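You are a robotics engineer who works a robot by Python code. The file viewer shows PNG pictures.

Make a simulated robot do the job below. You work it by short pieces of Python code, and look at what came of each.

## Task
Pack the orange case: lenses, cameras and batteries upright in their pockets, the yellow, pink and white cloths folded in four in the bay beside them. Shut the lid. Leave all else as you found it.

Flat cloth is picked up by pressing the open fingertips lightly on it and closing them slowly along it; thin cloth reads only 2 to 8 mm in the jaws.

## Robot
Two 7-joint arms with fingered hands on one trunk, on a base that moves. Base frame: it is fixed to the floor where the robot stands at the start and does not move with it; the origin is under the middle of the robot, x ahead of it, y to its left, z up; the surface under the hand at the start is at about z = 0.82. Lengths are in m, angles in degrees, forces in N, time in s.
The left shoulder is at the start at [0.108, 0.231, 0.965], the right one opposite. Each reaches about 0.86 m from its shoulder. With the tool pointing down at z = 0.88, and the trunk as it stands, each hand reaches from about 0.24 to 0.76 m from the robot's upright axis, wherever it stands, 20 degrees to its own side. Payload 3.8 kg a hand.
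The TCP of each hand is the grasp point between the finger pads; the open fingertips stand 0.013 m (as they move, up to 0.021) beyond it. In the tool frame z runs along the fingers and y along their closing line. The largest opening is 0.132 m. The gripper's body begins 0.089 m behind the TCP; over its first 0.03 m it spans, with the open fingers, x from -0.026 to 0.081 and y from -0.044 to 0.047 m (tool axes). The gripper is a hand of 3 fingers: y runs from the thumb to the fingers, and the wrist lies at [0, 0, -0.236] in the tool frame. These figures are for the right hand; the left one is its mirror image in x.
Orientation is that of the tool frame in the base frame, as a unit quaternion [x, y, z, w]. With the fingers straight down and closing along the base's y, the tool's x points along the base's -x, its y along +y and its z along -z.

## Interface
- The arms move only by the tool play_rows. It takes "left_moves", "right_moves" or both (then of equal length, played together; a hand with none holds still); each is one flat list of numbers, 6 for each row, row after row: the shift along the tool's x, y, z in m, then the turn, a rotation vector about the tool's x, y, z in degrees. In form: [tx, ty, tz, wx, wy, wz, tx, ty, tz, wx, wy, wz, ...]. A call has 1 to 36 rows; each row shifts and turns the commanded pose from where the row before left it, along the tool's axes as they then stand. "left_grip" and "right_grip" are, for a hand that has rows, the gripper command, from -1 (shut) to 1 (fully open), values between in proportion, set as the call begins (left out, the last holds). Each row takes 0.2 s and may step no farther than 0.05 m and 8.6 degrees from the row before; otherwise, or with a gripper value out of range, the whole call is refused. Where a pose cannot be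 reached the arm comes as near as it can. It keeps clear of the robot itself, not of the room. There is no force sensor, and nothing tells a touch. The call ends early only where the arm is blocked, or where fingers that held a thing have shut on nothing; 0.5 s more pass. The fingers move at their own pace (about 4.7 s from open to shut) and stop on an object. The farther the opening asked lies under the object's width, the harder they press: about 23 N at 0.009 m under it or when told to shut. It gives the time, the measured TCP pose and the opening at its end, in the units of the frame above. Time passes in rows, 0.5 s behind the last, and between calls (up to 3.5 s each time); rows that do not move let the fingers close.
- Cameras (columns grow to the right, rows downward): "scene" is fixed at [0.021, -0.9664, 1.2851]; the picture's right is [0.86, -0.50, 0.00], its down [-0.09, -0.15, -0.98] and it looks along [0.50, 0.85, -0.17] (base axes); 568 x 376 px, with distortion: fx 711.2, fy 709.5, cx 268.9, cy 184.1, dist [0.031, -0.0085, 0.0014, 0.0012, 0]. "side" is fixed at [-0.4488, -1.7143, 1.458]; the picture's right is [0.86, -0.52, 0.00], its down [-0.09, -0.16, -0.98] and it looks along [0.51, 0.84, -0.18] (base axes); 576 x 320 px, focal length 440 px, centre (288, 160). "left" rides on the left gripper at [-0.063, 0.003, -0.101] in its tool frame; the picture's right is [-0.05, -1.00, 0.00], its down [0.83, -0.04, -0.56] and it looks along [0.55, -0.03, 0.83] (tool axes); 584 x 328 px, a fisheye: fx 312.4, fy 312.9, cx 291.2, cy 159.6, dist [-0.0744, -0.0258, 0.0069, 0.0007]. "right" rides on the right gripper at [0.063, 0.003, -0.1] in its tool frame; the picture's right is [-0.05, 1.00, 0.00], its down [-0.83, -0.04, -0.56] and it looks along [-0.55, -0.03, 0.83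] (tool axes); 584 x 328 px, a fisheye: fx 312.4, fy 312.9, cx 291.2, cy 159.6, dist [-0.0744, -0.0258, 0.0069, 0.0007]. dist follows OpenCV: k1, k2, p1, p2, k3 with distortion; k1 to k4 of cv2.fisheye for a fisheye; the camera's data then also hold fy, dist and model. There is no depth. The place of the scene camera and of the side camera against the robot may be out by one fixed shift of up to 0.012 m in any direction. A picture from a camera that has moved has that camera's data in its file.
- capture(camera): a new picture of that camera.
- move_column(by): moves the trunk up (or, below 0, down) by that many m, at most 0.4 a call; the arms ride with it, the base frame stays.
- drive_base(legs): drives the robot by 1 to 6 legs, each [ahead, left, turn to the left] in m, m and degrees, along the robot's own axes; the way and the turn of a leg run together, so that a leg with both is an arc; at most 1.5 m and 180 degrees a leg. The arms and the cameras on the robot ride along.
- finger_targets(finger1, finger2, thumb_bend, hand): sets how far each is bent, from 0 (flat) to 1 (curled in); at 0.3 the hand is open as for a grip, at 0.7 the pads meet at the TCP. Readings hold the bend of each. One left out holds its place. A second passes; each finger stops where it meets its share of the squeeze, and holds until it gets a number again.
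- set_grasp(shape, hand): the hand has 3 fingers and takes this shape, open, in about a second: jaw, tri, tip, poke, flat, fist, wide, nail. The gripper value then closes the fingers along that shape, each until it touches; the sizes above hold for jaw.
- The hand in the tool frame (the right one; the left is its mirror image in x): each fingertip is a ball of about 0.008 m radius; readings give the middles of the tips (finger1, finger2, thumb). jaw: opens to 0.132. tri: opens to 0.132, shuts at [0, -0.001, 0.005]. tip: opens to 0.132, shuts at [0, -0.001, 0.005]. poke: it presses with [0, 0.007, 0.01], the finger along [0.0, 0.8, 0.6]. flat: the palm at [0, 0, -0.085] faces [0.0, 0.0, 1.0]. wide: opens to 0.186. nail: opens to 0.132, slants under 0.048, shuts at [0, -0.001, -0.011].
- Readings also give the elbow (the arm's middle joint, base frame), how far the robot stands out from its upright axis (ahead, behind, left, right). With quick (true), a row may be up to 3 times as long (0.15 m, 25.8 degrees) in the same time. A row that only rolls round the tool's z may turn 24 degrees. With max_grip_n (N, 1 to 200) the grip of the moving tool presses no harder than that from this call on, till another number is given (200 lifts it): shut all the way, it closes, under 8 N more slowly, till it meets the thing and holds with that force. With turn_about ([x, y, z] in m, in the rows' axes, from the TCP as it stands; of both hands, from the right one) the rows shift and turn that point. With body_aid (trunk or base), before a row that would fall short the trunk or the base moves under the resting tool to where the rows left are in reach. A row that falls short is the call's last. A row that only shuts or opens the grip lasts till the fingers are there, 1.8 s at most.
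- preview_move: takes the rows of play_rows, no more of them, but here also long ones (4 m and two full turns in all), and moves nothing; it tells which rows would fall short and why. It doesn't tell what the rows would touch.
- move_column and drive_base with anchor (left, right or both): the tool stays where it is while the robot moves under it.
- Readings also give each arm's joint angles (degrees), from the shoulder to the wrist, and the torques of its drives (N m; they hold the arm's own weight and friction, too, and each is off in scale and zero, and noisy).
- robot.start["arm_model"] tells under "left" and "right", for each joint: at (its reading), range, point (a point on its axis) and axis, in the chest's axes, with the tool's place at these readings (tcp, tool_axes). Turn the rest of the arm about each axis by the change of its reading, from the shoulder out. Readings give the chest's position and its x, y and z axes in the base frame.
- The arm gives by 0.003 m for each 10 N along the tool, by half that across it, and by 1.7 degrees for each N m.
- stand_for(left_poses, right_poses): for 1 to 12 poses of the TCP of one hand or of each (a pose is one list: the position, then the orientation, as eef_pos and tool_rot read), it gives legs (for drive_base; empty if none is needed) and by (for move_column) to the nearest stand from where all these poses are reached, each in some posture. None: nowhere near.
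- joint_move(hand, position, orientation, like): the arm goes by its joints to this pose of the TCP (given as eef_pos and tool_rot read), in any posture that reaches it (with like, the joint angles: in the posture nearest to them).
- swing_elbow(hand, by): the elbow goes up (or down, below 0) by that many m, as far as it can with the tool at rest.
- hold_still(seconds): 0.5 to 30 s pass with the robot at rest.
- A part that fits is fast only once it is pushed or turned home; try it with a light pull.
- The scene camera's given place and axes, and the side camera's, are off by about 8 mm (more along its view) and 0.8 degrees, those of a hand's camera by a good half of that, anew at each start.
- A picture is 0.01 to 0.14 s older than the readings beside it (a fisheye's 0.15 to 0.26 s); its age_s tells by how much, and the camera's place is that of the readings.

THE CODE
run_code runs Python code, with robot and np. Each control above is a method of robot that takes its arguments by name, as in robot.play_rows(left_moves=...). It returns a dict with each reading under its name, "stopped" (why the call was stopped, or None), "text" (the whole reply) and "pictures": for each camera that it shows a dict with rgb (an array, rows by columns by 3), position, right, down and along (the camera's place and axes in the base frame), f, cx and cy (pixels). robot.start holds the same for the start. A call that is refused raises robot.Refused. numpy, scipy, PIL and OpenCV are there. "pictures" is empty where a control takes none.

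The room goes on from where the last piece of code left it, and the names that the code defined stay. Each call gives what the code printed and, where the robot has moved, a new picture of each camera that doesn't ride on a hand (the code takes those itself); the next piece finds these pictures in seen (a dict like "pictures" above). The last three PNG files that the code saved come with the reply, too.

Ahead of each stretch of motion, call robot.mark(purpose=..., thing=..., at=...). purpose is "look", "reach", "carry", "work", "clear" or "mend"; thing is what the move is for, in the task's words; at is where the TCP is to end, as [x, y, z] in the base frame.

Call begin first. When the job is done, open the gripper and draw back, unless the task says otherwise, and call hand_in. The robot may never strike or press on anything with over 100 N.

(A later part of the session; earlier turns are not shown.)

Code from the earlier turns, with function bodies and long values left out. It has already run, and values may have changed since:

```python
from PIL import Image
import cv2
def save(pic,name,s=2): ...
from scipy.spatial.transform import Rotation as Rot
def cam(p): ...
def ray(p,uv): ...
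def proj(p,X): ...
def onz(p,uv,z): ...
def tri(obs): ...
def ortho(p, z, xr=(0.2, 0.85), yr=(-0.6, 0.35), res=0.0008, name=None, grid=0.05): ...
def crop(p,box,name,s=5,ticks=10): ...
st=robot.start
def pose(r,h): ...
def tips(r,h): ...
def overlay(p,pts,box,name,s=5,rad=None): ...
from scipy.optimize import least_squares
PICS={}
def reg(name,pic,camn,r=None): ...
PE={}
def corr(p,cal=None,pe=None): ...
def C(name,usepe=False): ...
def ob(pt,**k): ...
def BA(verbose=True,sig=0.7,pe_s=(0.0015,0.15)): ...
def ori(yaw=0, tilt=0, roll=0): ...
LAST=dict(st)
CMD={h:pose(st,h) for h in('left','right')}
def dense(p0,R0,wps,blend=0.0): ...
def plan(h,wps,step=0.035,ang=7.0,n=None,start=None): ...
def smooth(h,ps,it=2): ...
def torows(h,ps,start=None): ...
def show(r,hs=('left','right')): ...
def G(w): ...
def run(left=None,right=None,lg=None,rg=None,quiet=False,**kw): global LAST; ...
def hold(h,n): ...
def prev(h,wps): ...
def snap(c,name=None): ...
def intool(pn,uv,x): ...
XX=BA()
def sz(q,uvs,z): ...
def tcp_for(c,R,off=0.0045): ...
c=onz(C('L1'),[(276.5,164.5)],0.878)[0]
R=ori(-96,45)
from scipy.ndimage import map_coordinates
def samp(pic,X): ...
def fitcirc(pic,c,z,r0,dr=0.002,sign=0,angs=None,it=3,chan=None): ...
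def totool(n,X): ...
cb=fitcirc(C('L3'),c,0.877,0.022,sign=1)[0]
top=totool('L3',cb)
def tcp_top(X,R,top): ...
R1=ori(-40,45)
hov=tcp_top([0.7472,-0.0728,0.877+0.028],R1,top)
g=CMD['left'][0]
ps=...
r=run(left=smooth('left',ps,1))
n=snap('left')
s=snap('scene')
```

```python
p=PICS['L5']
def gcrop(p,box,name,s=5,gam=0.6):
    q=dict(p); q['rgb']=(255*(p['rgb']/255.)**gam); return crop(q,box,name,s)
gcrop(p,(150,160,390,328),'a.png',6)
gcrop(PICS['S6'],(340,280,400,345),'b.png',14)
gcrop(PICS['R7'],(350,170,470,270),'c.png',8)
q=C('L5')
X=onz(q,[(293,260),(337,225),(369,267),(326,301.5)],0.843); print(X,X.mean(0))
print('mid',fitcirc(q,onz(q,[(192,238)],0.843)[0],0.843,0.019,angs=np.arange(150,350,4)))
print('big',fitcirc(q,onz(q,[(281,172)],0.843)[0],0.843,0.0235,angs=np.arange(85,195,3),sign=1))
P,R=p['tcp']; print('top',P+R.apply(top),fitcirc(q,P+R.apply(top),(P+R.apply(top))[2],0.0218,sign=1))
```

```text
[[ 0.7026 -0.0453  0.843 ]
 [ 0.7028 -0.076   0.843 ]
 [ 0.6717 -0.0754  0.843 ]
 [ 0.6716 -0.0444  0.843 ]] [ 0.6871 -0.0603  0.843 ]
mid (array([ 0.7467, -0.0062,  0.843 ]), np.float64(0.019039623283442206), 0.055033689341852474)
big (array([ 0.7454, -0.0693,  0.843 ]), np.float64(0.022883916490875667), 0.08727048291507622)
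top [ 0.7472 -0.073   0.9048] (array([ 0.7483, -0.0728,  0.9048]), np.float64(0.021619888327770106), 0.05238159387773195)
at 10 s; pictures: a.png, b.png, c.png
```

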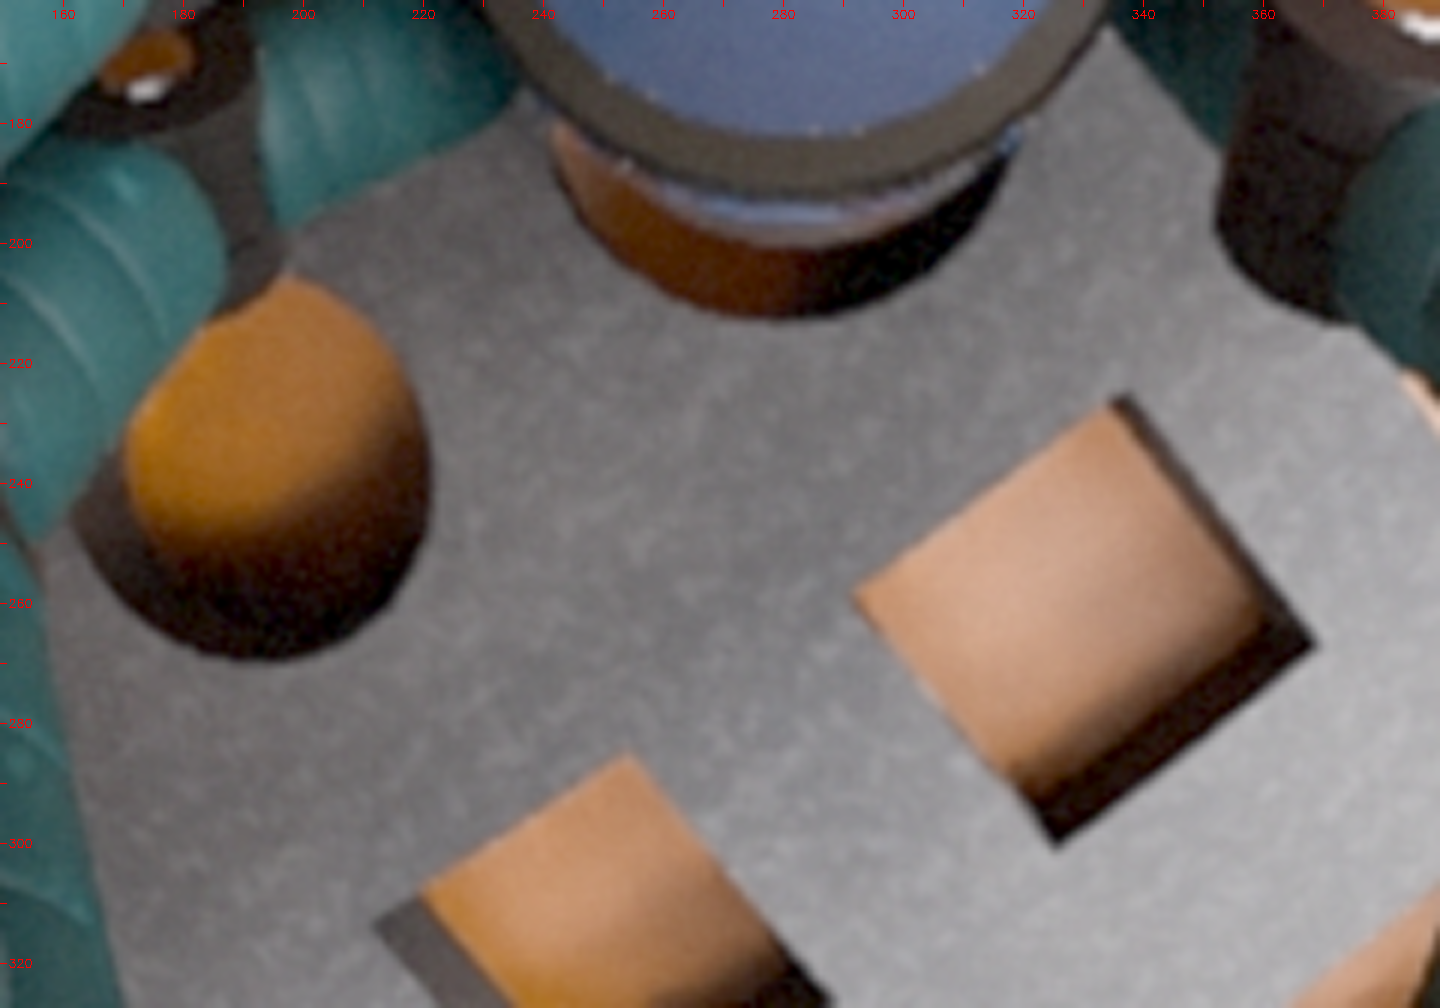

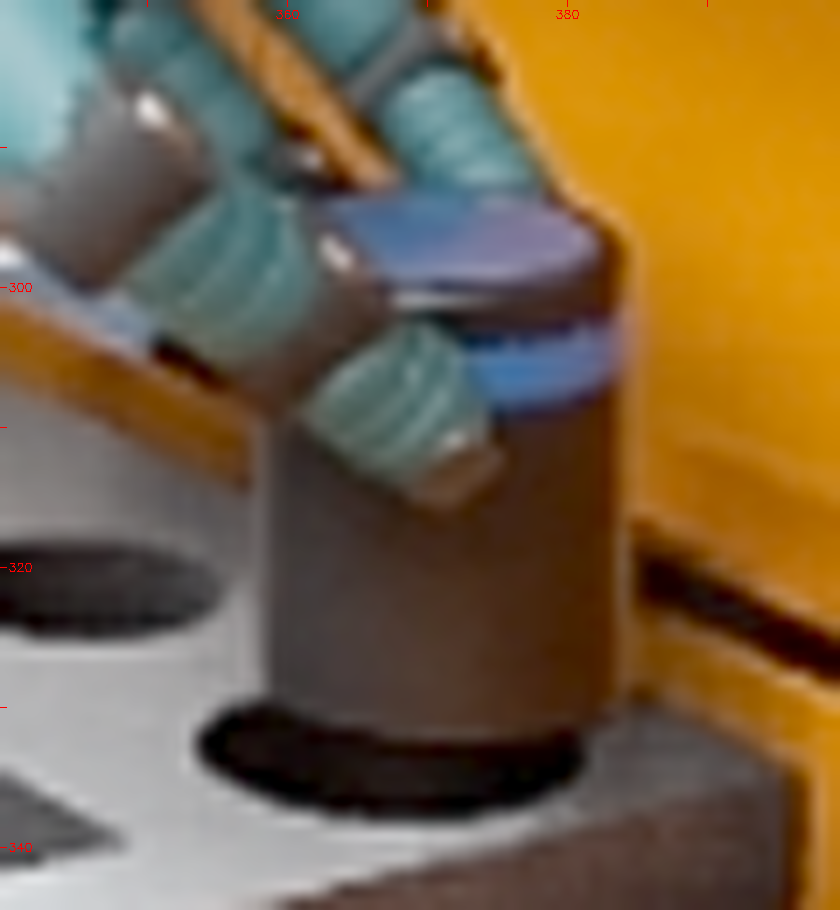

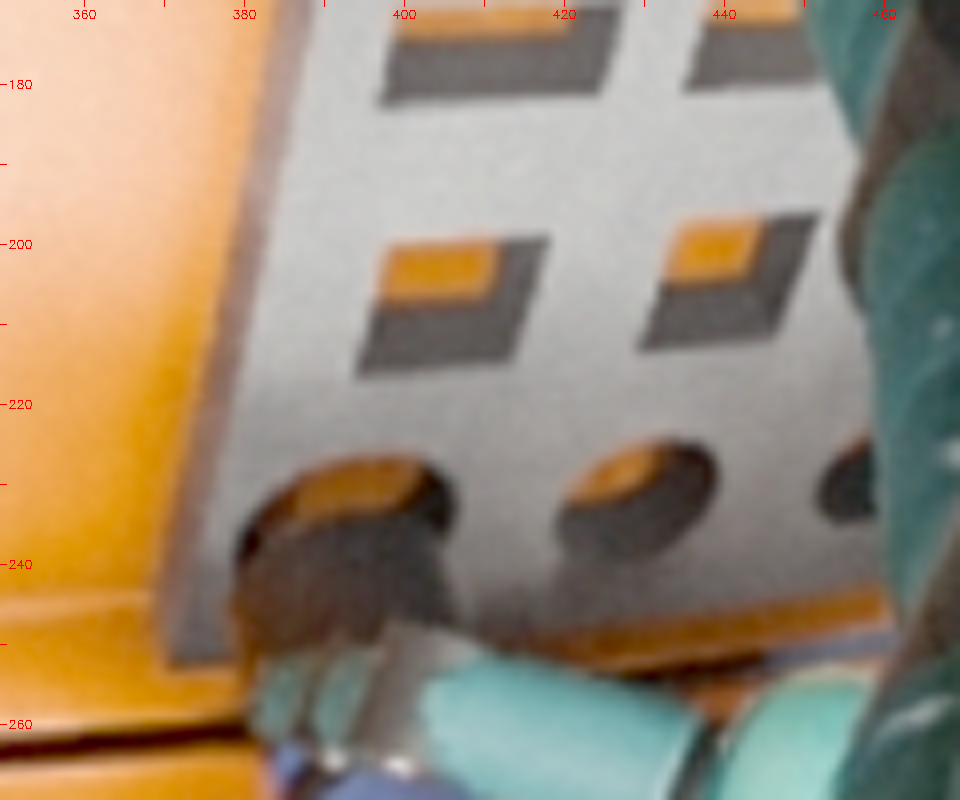

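```python
def circ(c,r,n=60):
    a=np.linspace(0,2*np.pi,n); return np.c_[c[0]+r*np.cos(a),c[1]+r*np.sin(a),np.full(n,c[2])]
def rect(c,lx,ly,yaw=0):
    R=Rot.from_euler('z',yaw,degrees=True); v=np.array([[1,1,0],[1,-1,0],[-1,-1,0],[-1,1,0],[1,1,0]])*[lx/2,ly/2,0]
    v=np.concatenate([np.linspace(v[i],v[i+1],8) for i in range(4)])
    return R.apply(v)+c
def draw(p,curves,box,name,s=10,gam=0.7):
    im=gcrop(p,box,None,s,gam)
    cols=[(255,0,255),(0,255,0),(255,255,0),(0,255,255),(255,0,0)]
    for i,X in enumerate(curves):
        uv=(proj(p,X)-box[:2]+0.5)*s
        cv2.polylines(im,[np.round(uv*16).astype(np.int32)],False,cols[i%5],1,cv2.LINE_AA,4)
    if name: Image.fromarray(im).save(name)
    return im
# pockets in the fixed cameras
for nm in ['S0','R0']:
    qq=C(nm,True)
    print(nm,[ (fitcirc(qq,XX[k],0.843,r,dr=0.003,sign=1)[0],) for k,r in [('pL0',.0235),('pL1',.019),('pL2',.0165)]])
pc=fitcirc(C('S0'),XX['pL0'],0.843,0.0235,dr=0.003,sign=1)[0]
pr=fitcirc(C('R0',True),XX['pL0'],0.843,0.0235,dr=0.003,sign=1)[0]
d=np.array([0.0028,-0.0031,0])
draw(C('S6'),[circ(pc,0.0235),circ(pc+d+[0,0,0.007],0.0218),circ(pc+d+[0,0,0.062],0.0218)],(345,285,395,345),'a.png',16)
PE['R7']=PE['R0']
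draw(C('R7',True),[circ(pr,0.0235),circ(pr+d+[0,0,0.007],0.0218),circ(pr+d+[0,0,0.062],0.0218)],(365,215,425,295),'b.png',12)
```

```text
S0 [(array([ 0.7471, -0.0721,  0.843 ]),), (array([ 0.7493, -0.0078,  0.843 ]),), (array([0.7504, 0.052 , 0.843 ]),)]
R0 [(array([ 0.748 , -0.0724,  0.843 ]),), (array([ 0.7494, -0.0083,  0.843 ]),), (array([0.7512, 0.0522, 0.843 ]),)]
at 10 s; pictures: a.png, b.png
```

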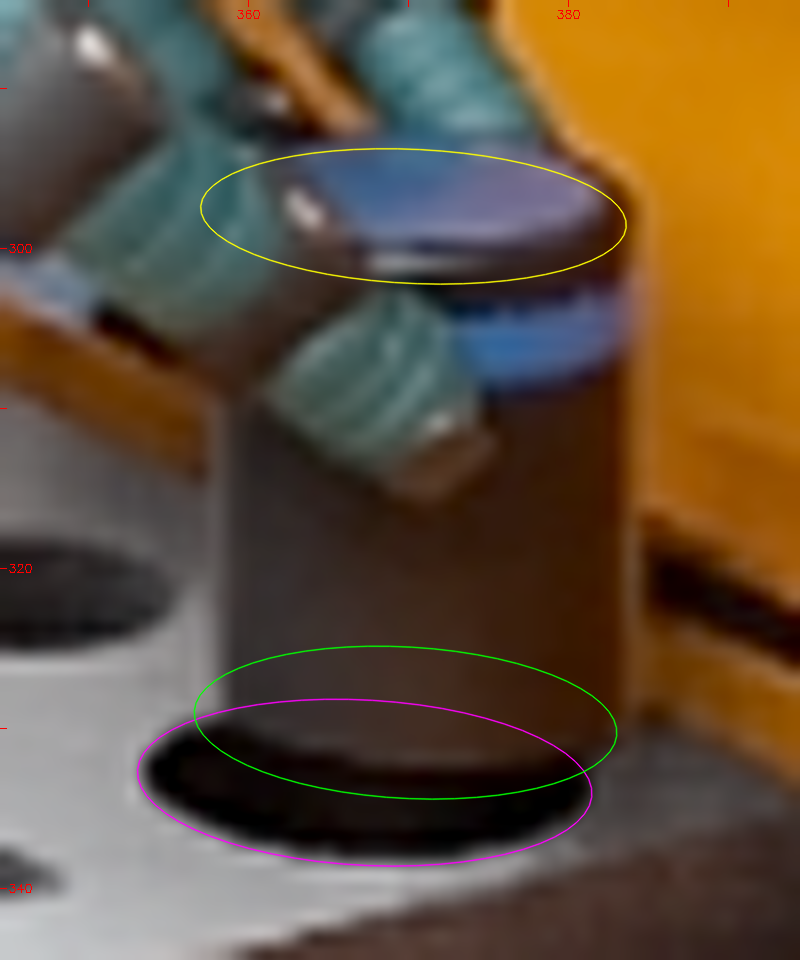

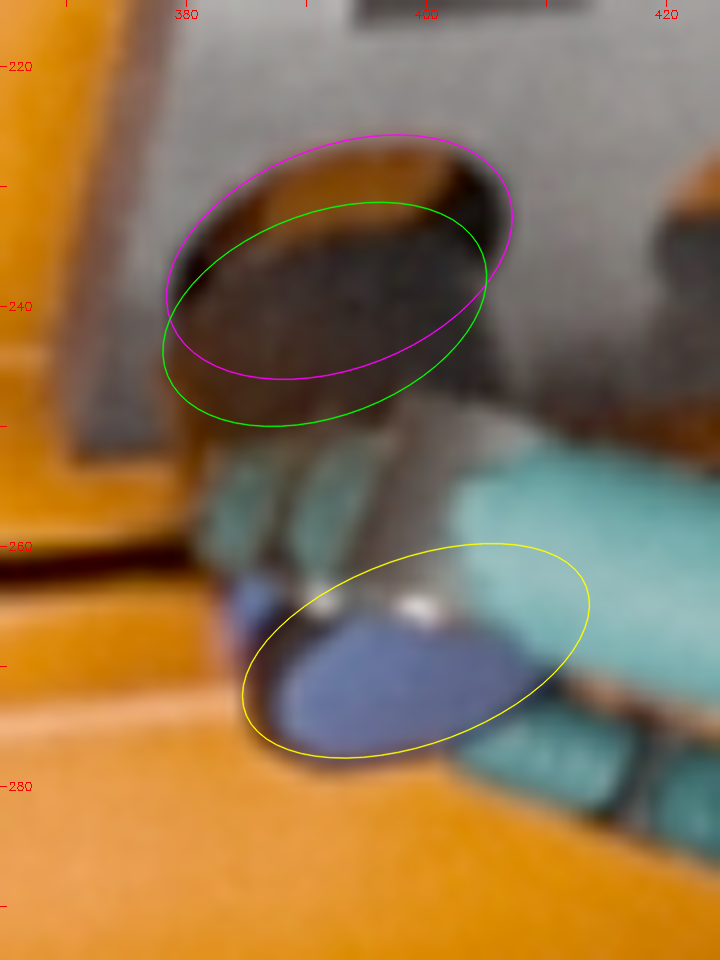

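```python
p0,R1=CMD['left']
r=run(left=plan('left',[(p0+[-0.0043,0.0033,-0.005],R1)],n=2))
n=snap('left');s=snap('scene');rr=snap('right');PE[rr]=PE['R0']
q=C(n);P,R=PICS[n]['tcp']
print('big',fitcirc(q,[0.7455,-0.0697],0.843,0.0235,angs=np.arange(95,185,3),sign=1))
print('mid',fitcirc(q,[0.7467,-0.0062],0.843,0.019,angs=np.arange(150,350,4)))
print('top',P+R.apply(top),fitcirc(q,P+R.apply(top),(P+R.apply(top))[2],0.0218,sign=1))
draw(C(s),[circ(pc,0.0235),circ(pc+[0,0,0.004],0.0218),circ(pc+[0,0,0.059],0.0218)],(345,285,395,345),'a.png',14)
draw(C(rr,True),[circ(pr,0.0235),circ(pr+[0,0,0.004],0.0218),circ(pr+[0,0,0.059],0.0218)],(365,215,425,295),'b.png',10)
```

```text
left pos [ 0.7419 -0.0677  0.8903] err mm [-0.2  0.2  0. ] deg 0.2 w 0.038 bend [0.59, 0.6, 0.58] elb [0.43, 0.27, 1.0049] q [130.2, 40.5, -71.4, 68.0, -99.0, 56.8, -70.0]
t 10.8 stopped None chest [0.0651, 0.0, 0.9494] base [0.0011, -0.0005, -0.0]
pic L8
pic S9
pic R10
big (array([ 0.7434, -0.0678,  0.843 ]), np.float64(0.02217342705712642), 0.09616602955171445)
mid (array([ 0.7452, -0.0053,  0.843 ]), np.float64(0.01891188077302244), 0.0458901298250194)
top [ 0.7427 -0.0693  0.9   ] (array([ 0.7436, -0.0691,  0.9   ]), np.float64(0.021617978251785804), 0.0333660152216711)
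at 11 s; pictures: scene, side, a.png, b.png
```

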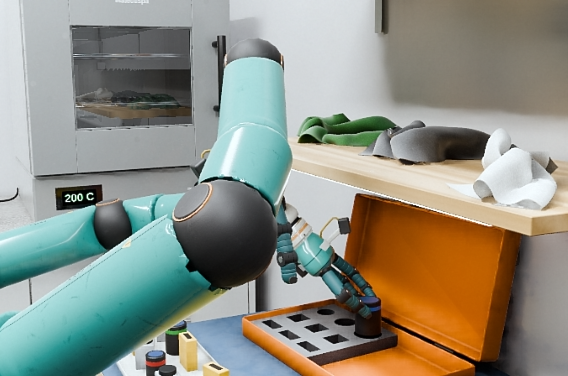

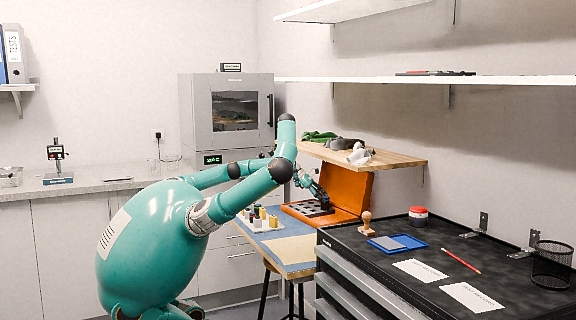

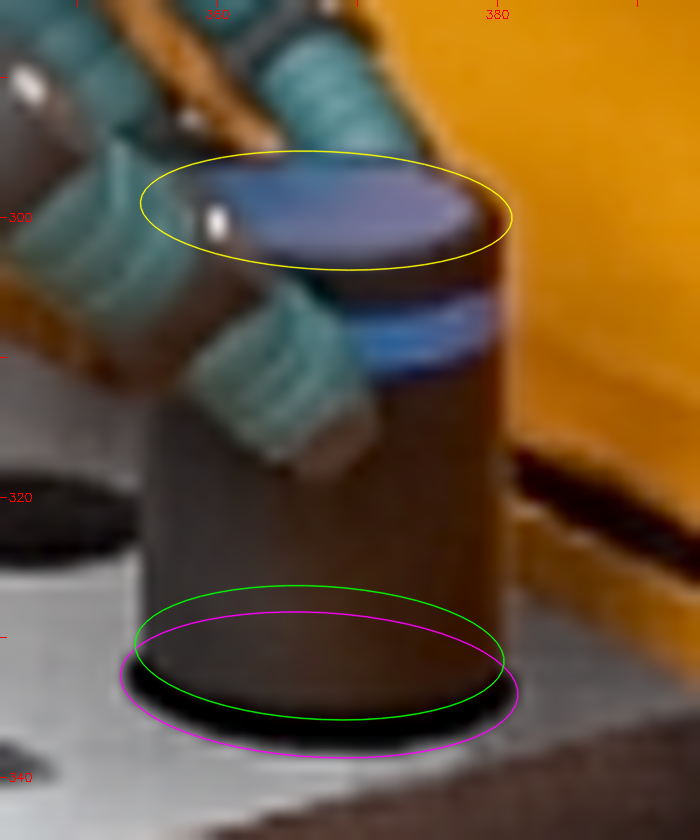

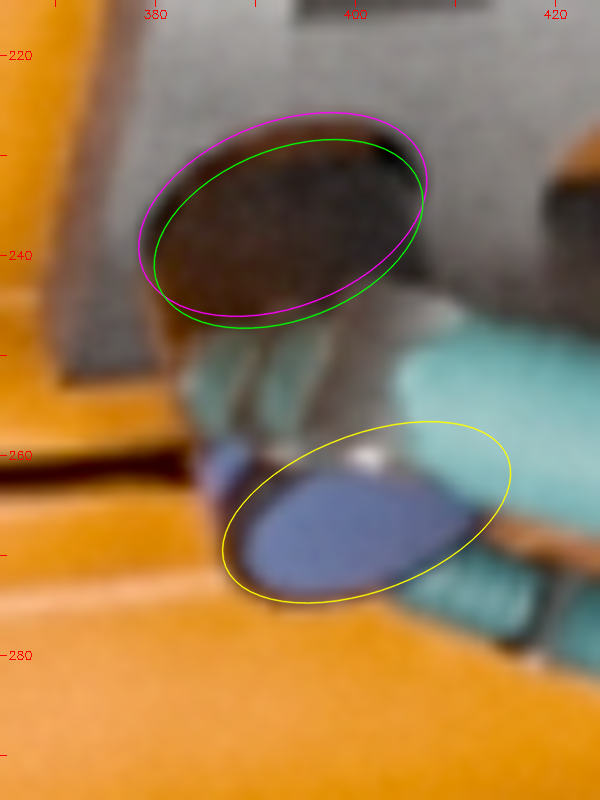

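```python
p0,R1=CMD['left']
r=run(left=plan('left',[(p0+[0,0,-0.008],R1,0.004),(p0+[0,0,-0.0225],R1,0.006)]))
n=snap('left');s=snap('scene')
q=C(n);P,R=PICS[n]['tcp']
print('top',P+R.apply(top),fitcirc(q,P+R.apply(top),(P+R.apply(top))[2],0.0218,sign=1))
draw(C(s),[circ(pc,0.0235),circ(pc+[0,0,0.0365],0.0218)],(335,285,405,345),'a.png',12)
save(PICS[n],'b.png',2)
```

```text
left pos [ 0.7417 -0.0673  0.8675] err mm [-0.4  0.6 -0.3] deg 0.2 w 0.038 bend [0.59, 0.6, 0.58] elb [0.4311, 0.273, 0.9941] q [128.2, 40.7, -72.1, 69.4, -100.7, 54.9, -68.9]
t 12.2 stopped None chest [0.0651, 0.0, 0.9494] base [0.0011, -0.0005, -0.0]
pic L11
pic S12
top [ 0.7425 -0.0689  0.8772] (array([ 0.7436, -0.0689,  0.8772]), np.float64(0.021652156270995634), 0.04167149481989317)
at 12 s; pictures: scene, side, a.png, b.png
```

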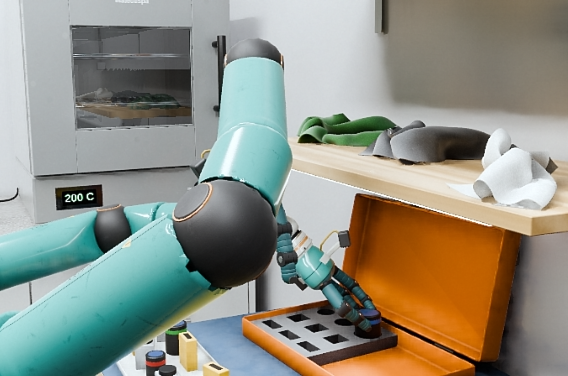

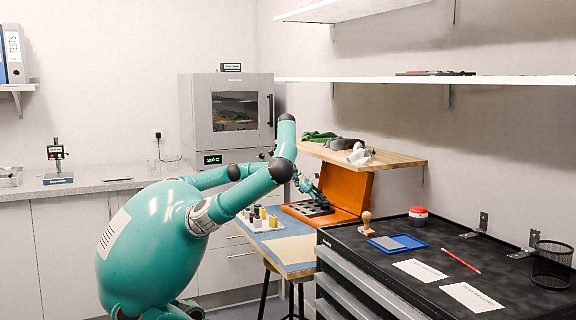

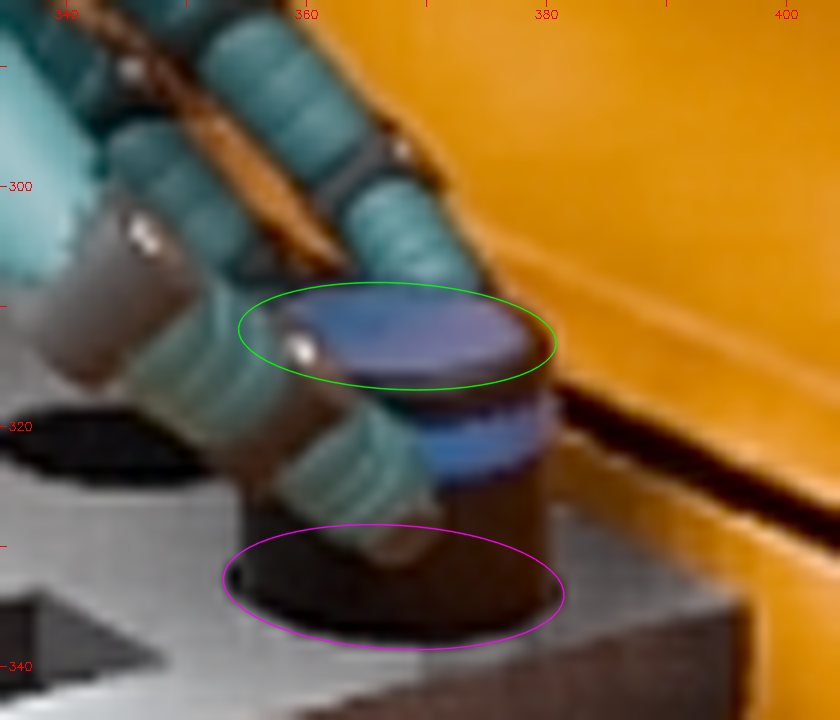

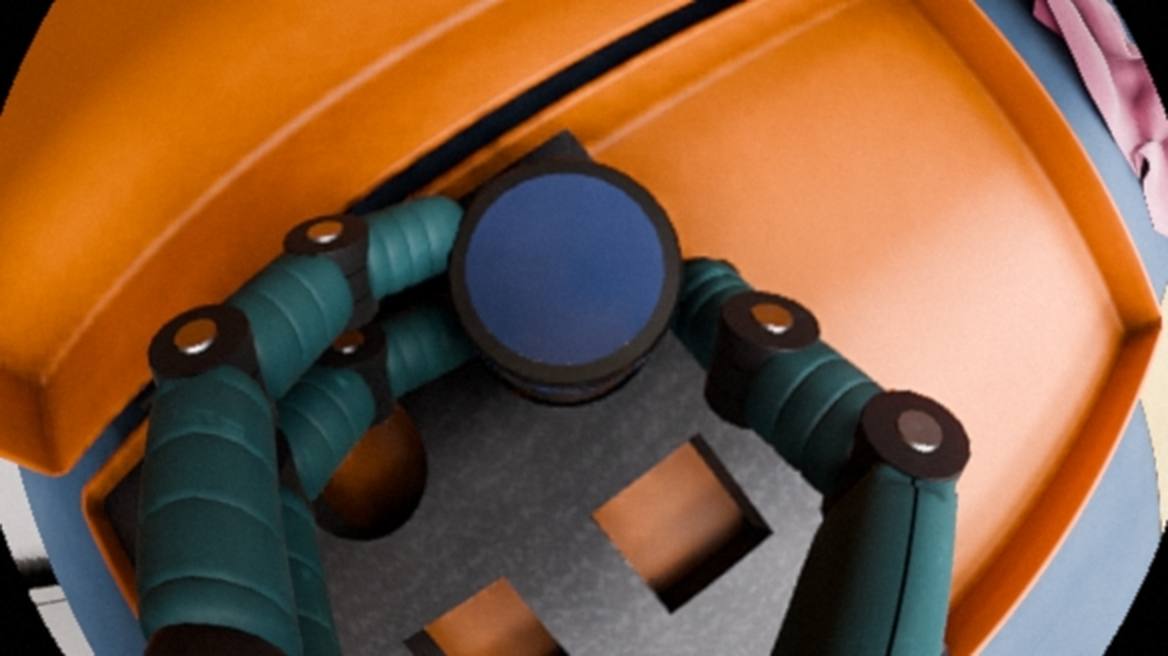

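```python
p0,R1=CMD['left']
robot.mark(purpose='clear',thing='blue lens',at=list(p0+[-0.03,0.025,0.035]))
r=run(left=hold('left',2),lg=G(0.052),quiet=True); print(r['left_grip_width'])
R=ori(-96,45); pre=tcp_for([0.463,0.0745,0.915],R)
robot.mark(purpose='reach',thing='green lens',at=list(pre-[0,0,0.055]))
ps=plan('left',[(p0+[-0.022,0.018,0.028],R1,0.02),((0.64,-0.015,0.92),ori(-55,45),0.035),(pre,R,0.035)])
r=run(left=smooth('left',ps,1))
n=snap('left');s=snap('scene')
save(PICS[n],'a.png',2.5)
draw(C(s),[circ(pc,0.0235),circ(pc+[0,0,0.0355],0.0218)],(335,285,405,345),'b.png',10)
q=C(n)
for z in (0.868,0.871,0.874): print(fitcirc(q,[0.463,0.0745],z,0.0175,sign=1,dr=0.004))
```

```text
0.0515
left pos [0.4633 0.0786 0.9182] err mm [-0.   0.9  0. ] deg 0.3 w 0.0515 bend [0.55, 0.55, 0.54] elb [0.3198, 0.479, 0.9919] q [111.7, 81.1, -49.1, 112.7, -50.6, 69.6, -125.5]
t 16.2 stopped None chest [0.0649, -0.0, 0.9488] base [0.0011, -0.0005, -0.0]
pic L13
pic S14
(array([0.4619, 0.0776, 0.868 ]), np.float64(0.018040458129765145), 0.06709341545201207)
(array([0.462 , 0.0781, 0.871 ]), np.float64(0.01771525586027294), 0.06974840103394706)
(array([0.462 , 0.0786, 0.874 ]), np.float64(0.01739907028270526), 0.06835501152531066)
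at 16 s; pictures: scene, side, a.png, b.png
```

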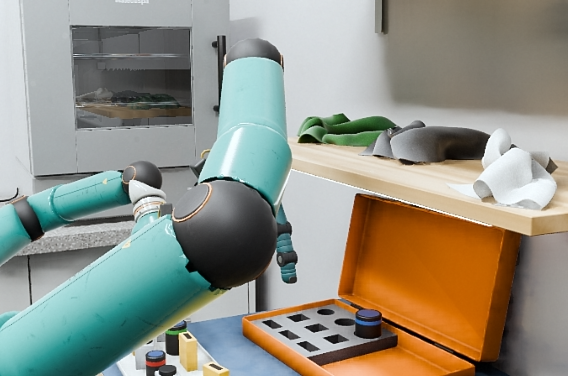

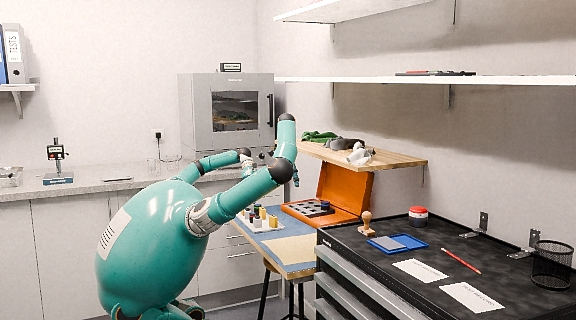

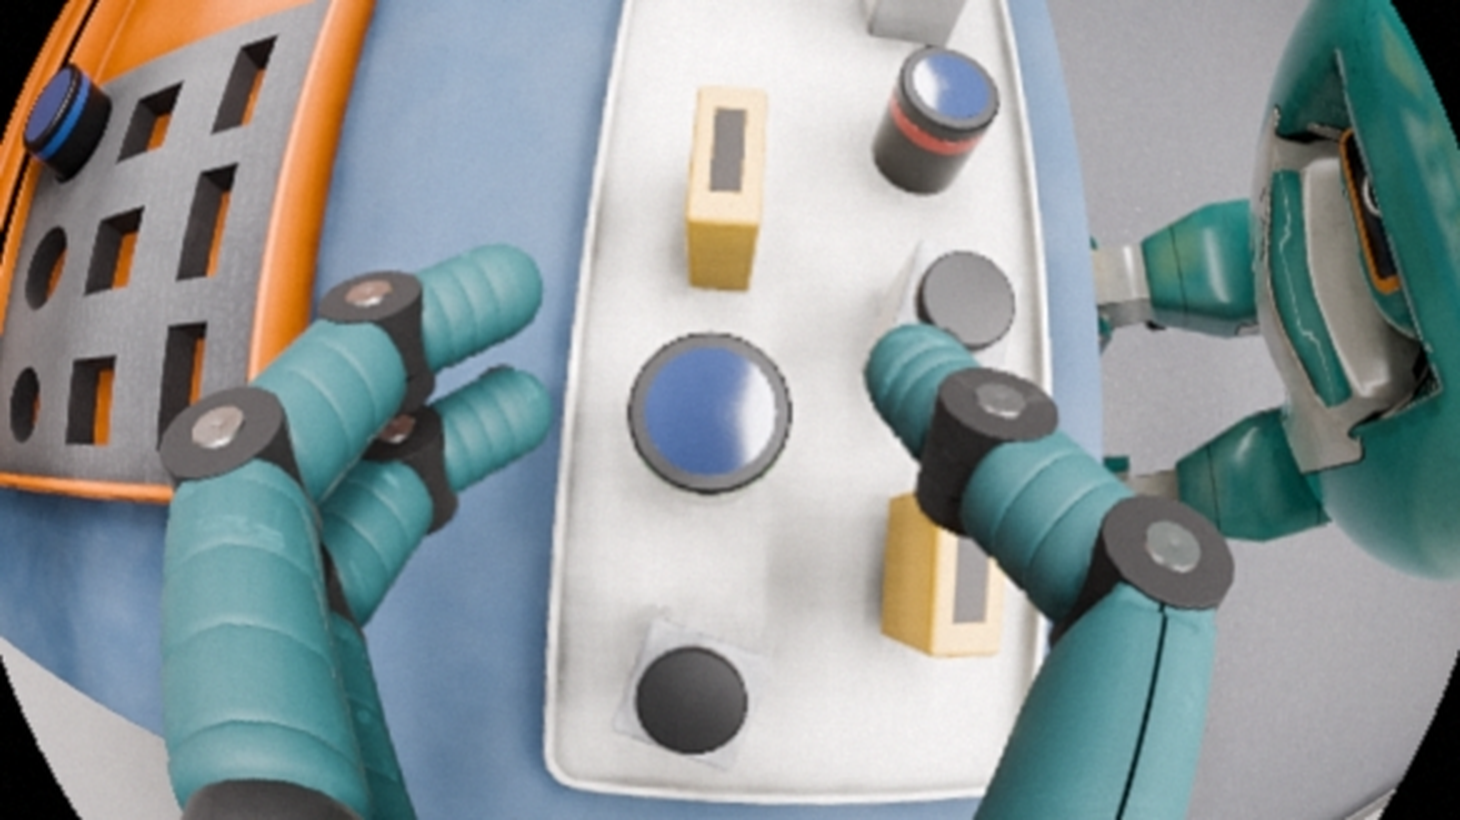

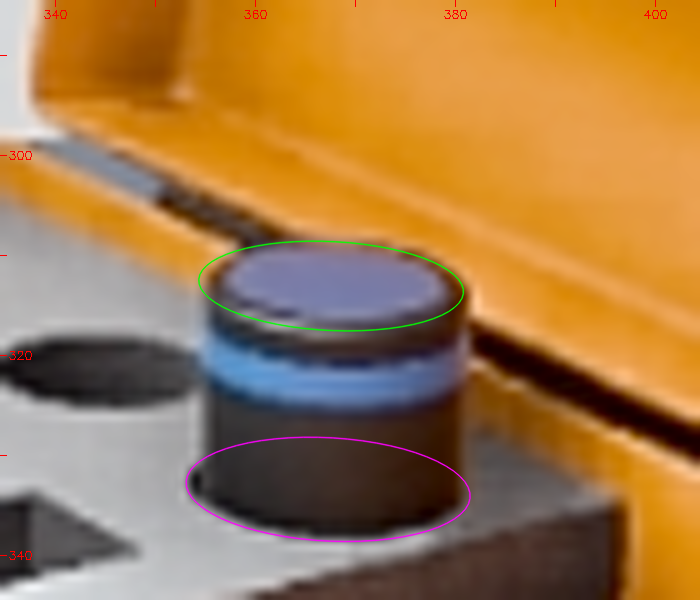

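```python
for a,b in [((162,116),(226.5,313)),((162,116),(227,333.5)),((100,168),(226.5,313)),((388,159),(174.5,343.3))]:
    X,e=tri([(C('L3'),a),(C('S4'),b)]); print(totool('L3',X),e)
print(intool('L3',[(162,116),(100,168)],-0.021),intool('L3',[(388,159),(461,215)],-0.009))
print(intool('L13',[(147,117),(86,170)],-0.021),intool('L13',[(400,160),(469,218)],-0.009))
q=C('L13')
im=ortho(q,0.859,xr=(0.36,0.51),yr=(-0.04,0.18),res=0.0002,grid=0.02)
im=(255*(im/255.)**2.2).astype(np.uint8); Image.fromarray(im).save('a.png')
ortho(q,0.872,xr=(0.36,0.51),yr=(-0.04,0.18),res=0.0002,name='b.png',grid=0.02)
gcrop(PICS['L3'],(350,40,460,150),'c.png',8,2.0)
```

```text
[-0.0321  0.0374 -0.0375] [0.0078, 0.0078]
[-0.0179  0.0417 -0.0138] [0.0007, 0.0007]
[-0.0184  0.0501 -0.046 ] [0.0011, 0.0011]
[-0.0072 -0.0367 -0.0181] [0.0003, 0.0003]
[[-0.021   0.0379 -0.0204]
 [-0.021   0.0456 -0.0498]] [[-0.009  -0.0358 -0.0211]
 [-0.009  -0.0526 -0.0486]]
[[-0.021   0.0433 -0.0211]
 [-0.021   0.0501 -0.0511]] [[-0.009  -0.04   -0.0212]
 [-0.009  -0.0549 -0.0499]]
at 16 s; pictures: a.png, b.png, c.png
```

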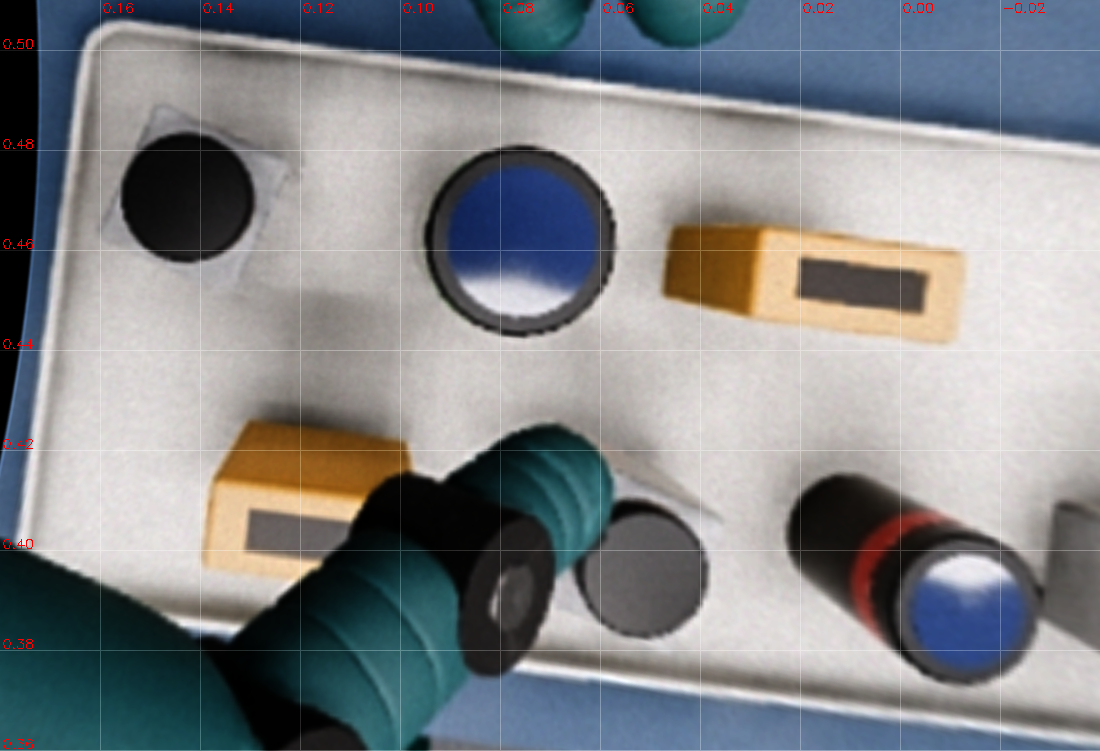

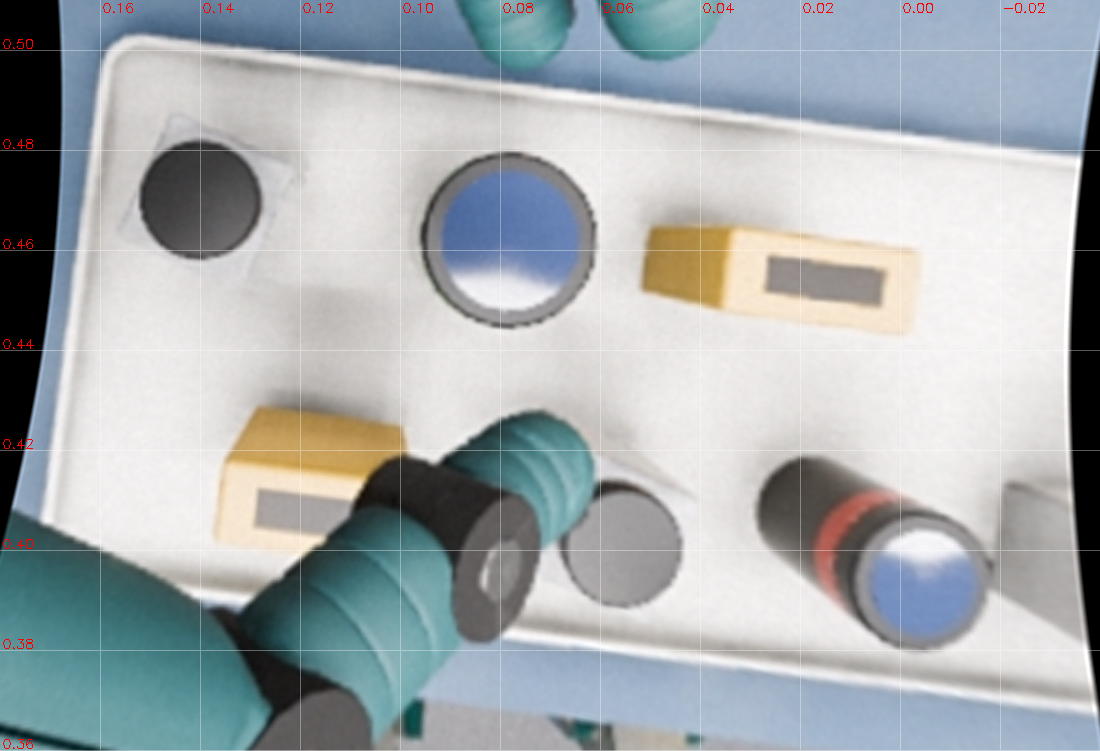

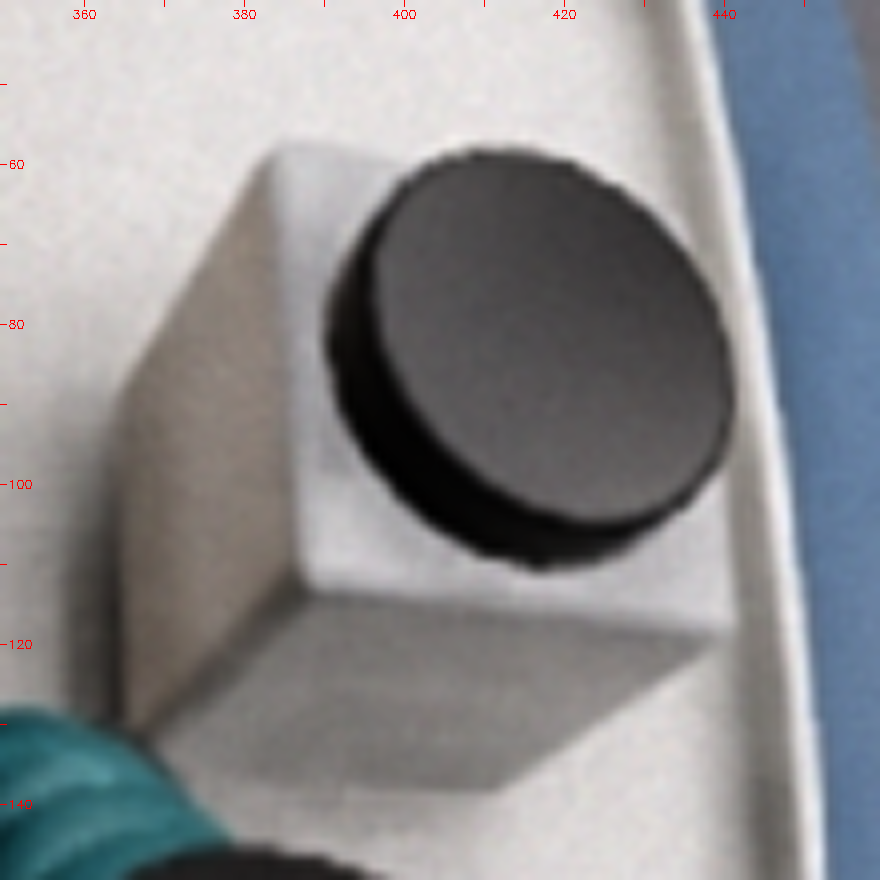

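```python
q=C('L3')
for z in (0.859,0.861,0.863): sz(q,[(383.5,57.5),(387,113),(441.5,118.5)],z)
print(fitcirc(q,[0.385,-0.076],0.867,0.012,dr=0.003,sign=1,angs=np.arange(150,330,4)))
print(tri([(C('L3'),(387,113)),(C('L1'),(349.5,147.5))]),tri([(C('L3'),(383.5,57.5)),(C('L1'),(349.3,106))]))
def hand_spheres(w,h='left'):
    S_=[]
    ty=w/2+0.008
    f2=np.interp(ty,[0.008,0.026,0.034,0.074],[0.027,0.041,0.046,0.073]); f1=np.interp(ty,[0.008,0.026,0.034,0.074],[0.042,0.049,0.054,0.063])
    z2=np.interp(ty,[0.008,0.026,0.074],[-0.012,-0.016,-0.019])
    t2=np.interp(ty,[0.008,0.029,0.035,0.075],[0.023,0.037,0.041,0.066]); t1=np.interp(ty,[0.008,0.029,0.075],[0.047,0.053,0.055])
    for x,ch in [(-0.012,[(ty,0.005),(f2,z2),(f1,-0.047),(0.032,-0.087)]),(0.012,[(ty,0.005),(f2,z2),(f1,-0.047),(0.032,-0.087)]),(0,[(-ty,0.004),(-t2,z2-0.002),(-t1,-0.047),(-0.03,-0.087)])]:
        rs=[0.008,0.0095,0.011,0.012]
        for i in range(3):
            for t in np.linspace(0,1,6): S_.append([x,ch[i][0]*(1-t)+ch[i+1][0]*t,ch[i][1]*(1-t)+ch[i+1][1]*t,rs[i]*(1-t)+rs[i+1]*t])
    m=-1 if h=='left' else 1
    for z in (-0.11,-0.13):
        for y in (-0.018,0.018): S_.append([0,y,z,0.029])
    for z in np.arange(-0.15,-0.24,-0.015): S_.append([0,0,z,0.038])
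    S_.append([0,0,-0.236,0.04]);S_.append([m*0.07,0.003,-0.11,0.022]);S_.append([-m*0.04,0.0,-0.11,0.018])
    return np.array(S_)
def sdf(o,X):
    d=Rot.from_euler('z',-o.get('yaw',0),degrees=True).apply(X-np.r_[o['c'],0])
    if 'r' in o: a=np.hypot(d[:,0],d[:,1])-o['r']; qv=np.c_[a,np.maximum(o['z'][0]-d[:,2],d[:,2]-o['z'][1])]
    else: qv=np.c_[np.abs(d[:,0])-o['s'][0]/2,np.abs(d[:,1])-o['s'][1]/2,np.maximum(o['z'][0]-d[:,2],d[:,2]-o['z'][1])]
    return np.linalg.norm(np.maximum(qv,0),axis=1)+np.minimum(qv.max(1),0)
CY=-1.3
PK={'L0':(0.7475,-0.0723),'L1':(0.7492,-0.0082),'L2':(0.7505,0.052),'C0':(0.689,-0.063),'C1':(0.6903,-0.0049),'C2':(0.6916,0.053),'B0':(0.6323,-0.0648),'B1':(0.6336,-0.0058),'B2':(0.635,0.0532)}
W={'blue':dict(c=PK['L0'],r=0.022,z=(0.823,0.879)),'green':dict(c=(0.462,0.078),r=0.018,z=(0.822,0.872)),'red':dict(c=(0.393,-0.0125),r=0.015,z=(0.822,0.866)),
 'cam0':dict(c=(0.385,-0.0766),s=(0.029,0.029),yaw=-14,z=(0.822,0.864)),'cam1':dict(c=(0.4,0.052),s=(0.029,0.029),yaw=-30,z=(0.822,0.864)),'cam2':dict(c=(0.4705,0.141),s=(0.029,0.029),yaw=-24,z=(0.822,0.864)),
 'bat1':dict(c=(0.4403,-0.116),s=(0.018,0.04),yaw=9,z=(0.822,0.872)),'bat2':dict(c=(0.4555,0.013),s=(0.018,0.04),yaw=-6,z=(0.822,0.872)),'bat3':dict(c=(0.4075,0.118),s=(0.018,0.04),yaw=-7,z=(0.822,0.872)),
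 'table':dict(c=(0.6,-0.16),s=(0.56,0.76),yaw=-6.5,z=(0.78,0.818)),'foam':dict(c=(0.692,-0.009),s=(0.19,0.183),yaw=CY,z=(0.82,0.843)),
 'wallL':dict(c=(0.692,0.0845),s=(0.2,0.004),yaw=CY,z=(0.82,0.856)),'wallR':dict(c=(0.684,-0.271),s=(0.2,0.004),yaw=CY,z=(0.82,0.856)),
 'wallF':dict(c=(0.589,-0.093),s=(0.004,0.36),yaw=CY,z=(0.82,0.856)),'wallB':dict(c=(0.787,-0.093),s=(0.004,0.36),yaw=CY,z=(0.82,0.856)),
 'lidbot':dict(c=(0.81,-0.093),s=(0.03,0.36),yaw=CY,z=(0.85,0.863)),'lidtop':dict(c=(0.83,-0.093),s=(0.035,0.36),yaw=CY,z=(1.05,1.06)),
 'lidL':dict(c=(0.82,0.083),s=(0.045,0.004),yaw=CY,z=(0.86,1.06)),'lidR':dict(c=(0.812,-0.273),s=(0.045,0.004),yaw=CY,z=(0.86,1.06)),
 'shelf':dict(c=(0.737,-0.195),s=(0.32,0.77),yaw=-6.5,z=(1.128,1.153))}
def clear(p,R,w,h='left',skip=(),k=3):
    Sp=hand_spheres(w,h); X=np.array(p)+R.apply(Sp[:,:3])
    d={n:float((sdf(o,X)-Sp[:,3]).min()) for n,o in W.items() if n not in skip}
    return [(n,round(d[n]*1000,1)) for n in sorted(d,key=d.get)[:k]]
for yaw in (-96,-88,-80,-72):
    R=ori(yaw,45); print('green pick',yaw,clear(tcp_for([0.462,0.078,0.859],R),R,0.046,skip=['green']))
for yaw in (-30,-40,-50,-60):
    R=ori(yaw,45); print('green place',yaw,clear(tcp_for([*PK['L1'],0.863],R),R,0.043,skip=['green']))
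W['green2']=dict(c=PK['L1'],r=0.018,z=(0.823,0.873))
for t in (35,40,45):
  for yaw in (-50,-60,-70,-80):
    R=ori(yaw,t); print('red place',t,yaw,clear(tcp_for([*PK['L2'],0.8625],R),R,0.037),clear(tcp_for([*PK['L2'],0.882],R),R,0.037,k=1))
for t in (35,40,45):
  for yaw in (-96,-85,-110):
    R=ori(yaw,t); print('red pick',t,yaw,clear(tcp_for([0.393,-0.0125,0.8545],R),R,0.04,skip=['red']))
del W['green2']
```

```text
[ 0.3901 -0.0714  0.859 ] [0.0292, 0.0293, 0.0408] [82.8, 174.3, -51.5]
[ 0.391  -0.0706  0.861 ] [0.0288, 0.0288, 0.0402] [82.8, 174.3, -51.5]
[ 0.392  -0.0698  0.863 ] [0.0283, 0.0283, 0.0395] [82.8, 174.3, -51.5]
(array([ 0.3851, -0.0752,  0.867 ]), np.float64(0.012440365906981865), 0.06882161593509499)
(array([ 0.4015, -0.0634,  0.859 ]), [0.0009, 0.0009]) (array([ 0.3982, -0.092 ,  0.8596]), [0.0009, 0.0009])
green pick -96 [('bat3', 1.2), ('cam1', 18.7), ('table', 24.2)]
green pick -88 [('bat3', -0.4), ('cam1', 14.9), ('cam2', 23.1)]
green pick -80 [('bat3', 0.5), ('cam1', 11.5), ('cam2', 16.6)]
green pick -72 [('bat3', 4.8), ('cam1', 9.0), ('cam2', 9.7)]
green place -30 [('foam', 3.2), ('blue', 11.0), ('wallB', 13.9)]
green place -40 [('foam', 3.2), ('wallB', 11.5), ('blue', 15.3)]
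green place -50 [('foam', 3.2), ('wallB', 10.0), ('lidbot', 13.3)]
green place -60 [('foam', 3.2), ('wallB', 7.1), ('lidbot', 11.7)]
red place 35 -50 [('wallL', -5.5), ('foam', 4.2), ('lidL', 7.1)] [('lidL', 7.1)]
red place 35 -60 [('wallL', -3.8), ('lidL', 2.8), ('foam', 4.2)] [('lidL', 2.8)]
red place 35 -70 [('lidL', -3.3), ('wallL', -1.3), ('foam', 4.2)] [('lidL', -3.3)]
red place 35 -80 [('lidL', -8.6), ('wallL', 2.0), ('wallB', 2.1)] [('lidL', -8.6)]
red place 40 -50 [('wallL', -6.4), ('foam', 3.4), ('lidL', 8.4)] [('lidL', 8.4)]
red place 40 -60 [('wallL', -4.0), ('foam', 3.4), ('lidL', 4.0)] [('lidL', 4.0)]
red place 40 -70 [('wallL', -2.3), ('lidL', -1.5), ('foam', 3.4)] [('lidL', -1.5)]
red place 40 -80 [('lidL', -8.4), ('wallL', 0.9), ('wallB', 1.4)] [('lidL', -8.4)]
red place 45 -50 [('wallL', -6.8), ('foam', 2.7), ('lidL', 9.7)] [('lidL', 9.7)]
red place 45 -60 [('wallL', -5.0), ('foam', 2.7), ('lidL', 5.2)] [('lidL', 5.2)]
red place 45 -70 [('wallL', -3.0), ('lidL', -0.1), ('foam', 2.7)] [('lidL', -0.1)]
red place 45 -80 [('lidL', -6.8), ('wallL', -0.3), ('wallB', 0.3)] [('lidL', -6.8)]
red pick 35 -96 [('bat2', -4.4), ('table', 21.2), ('cam1', 32.0)]
red pick 35 -85 [('bat2', 1.6), ('table', 21.2), ('cam1', 23.8)]
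red pick 35 -110 [('bat2', -8.0), ('table', 21.2), ('cam1', 28.1)]
red pick 40 -96 [('bat2', -5.1), ('table', 20.4), ('bat3', 27.1)]
red pick 40 -85 [('bat2', 1.5), ('table', 20.4), ('cam1', 22.4)]
red pick 40 -110 [('bat2', -10.1), ('table', 20.4), ('cam1', 25.2)]
red pick 45 -96 [('bat2', -6.6), ('bat3', 17.2), ('table', 19.7)]
red pick 45 -85 [('bat2', 0.9), ('bat3', 19.5), ('table', 19.7)]
red pick 45 -110 [('bat2', -11.4), ('table', 19.7), ('green', 20.6)]
at 16 s; pictures: none, as the robot has not moved
```

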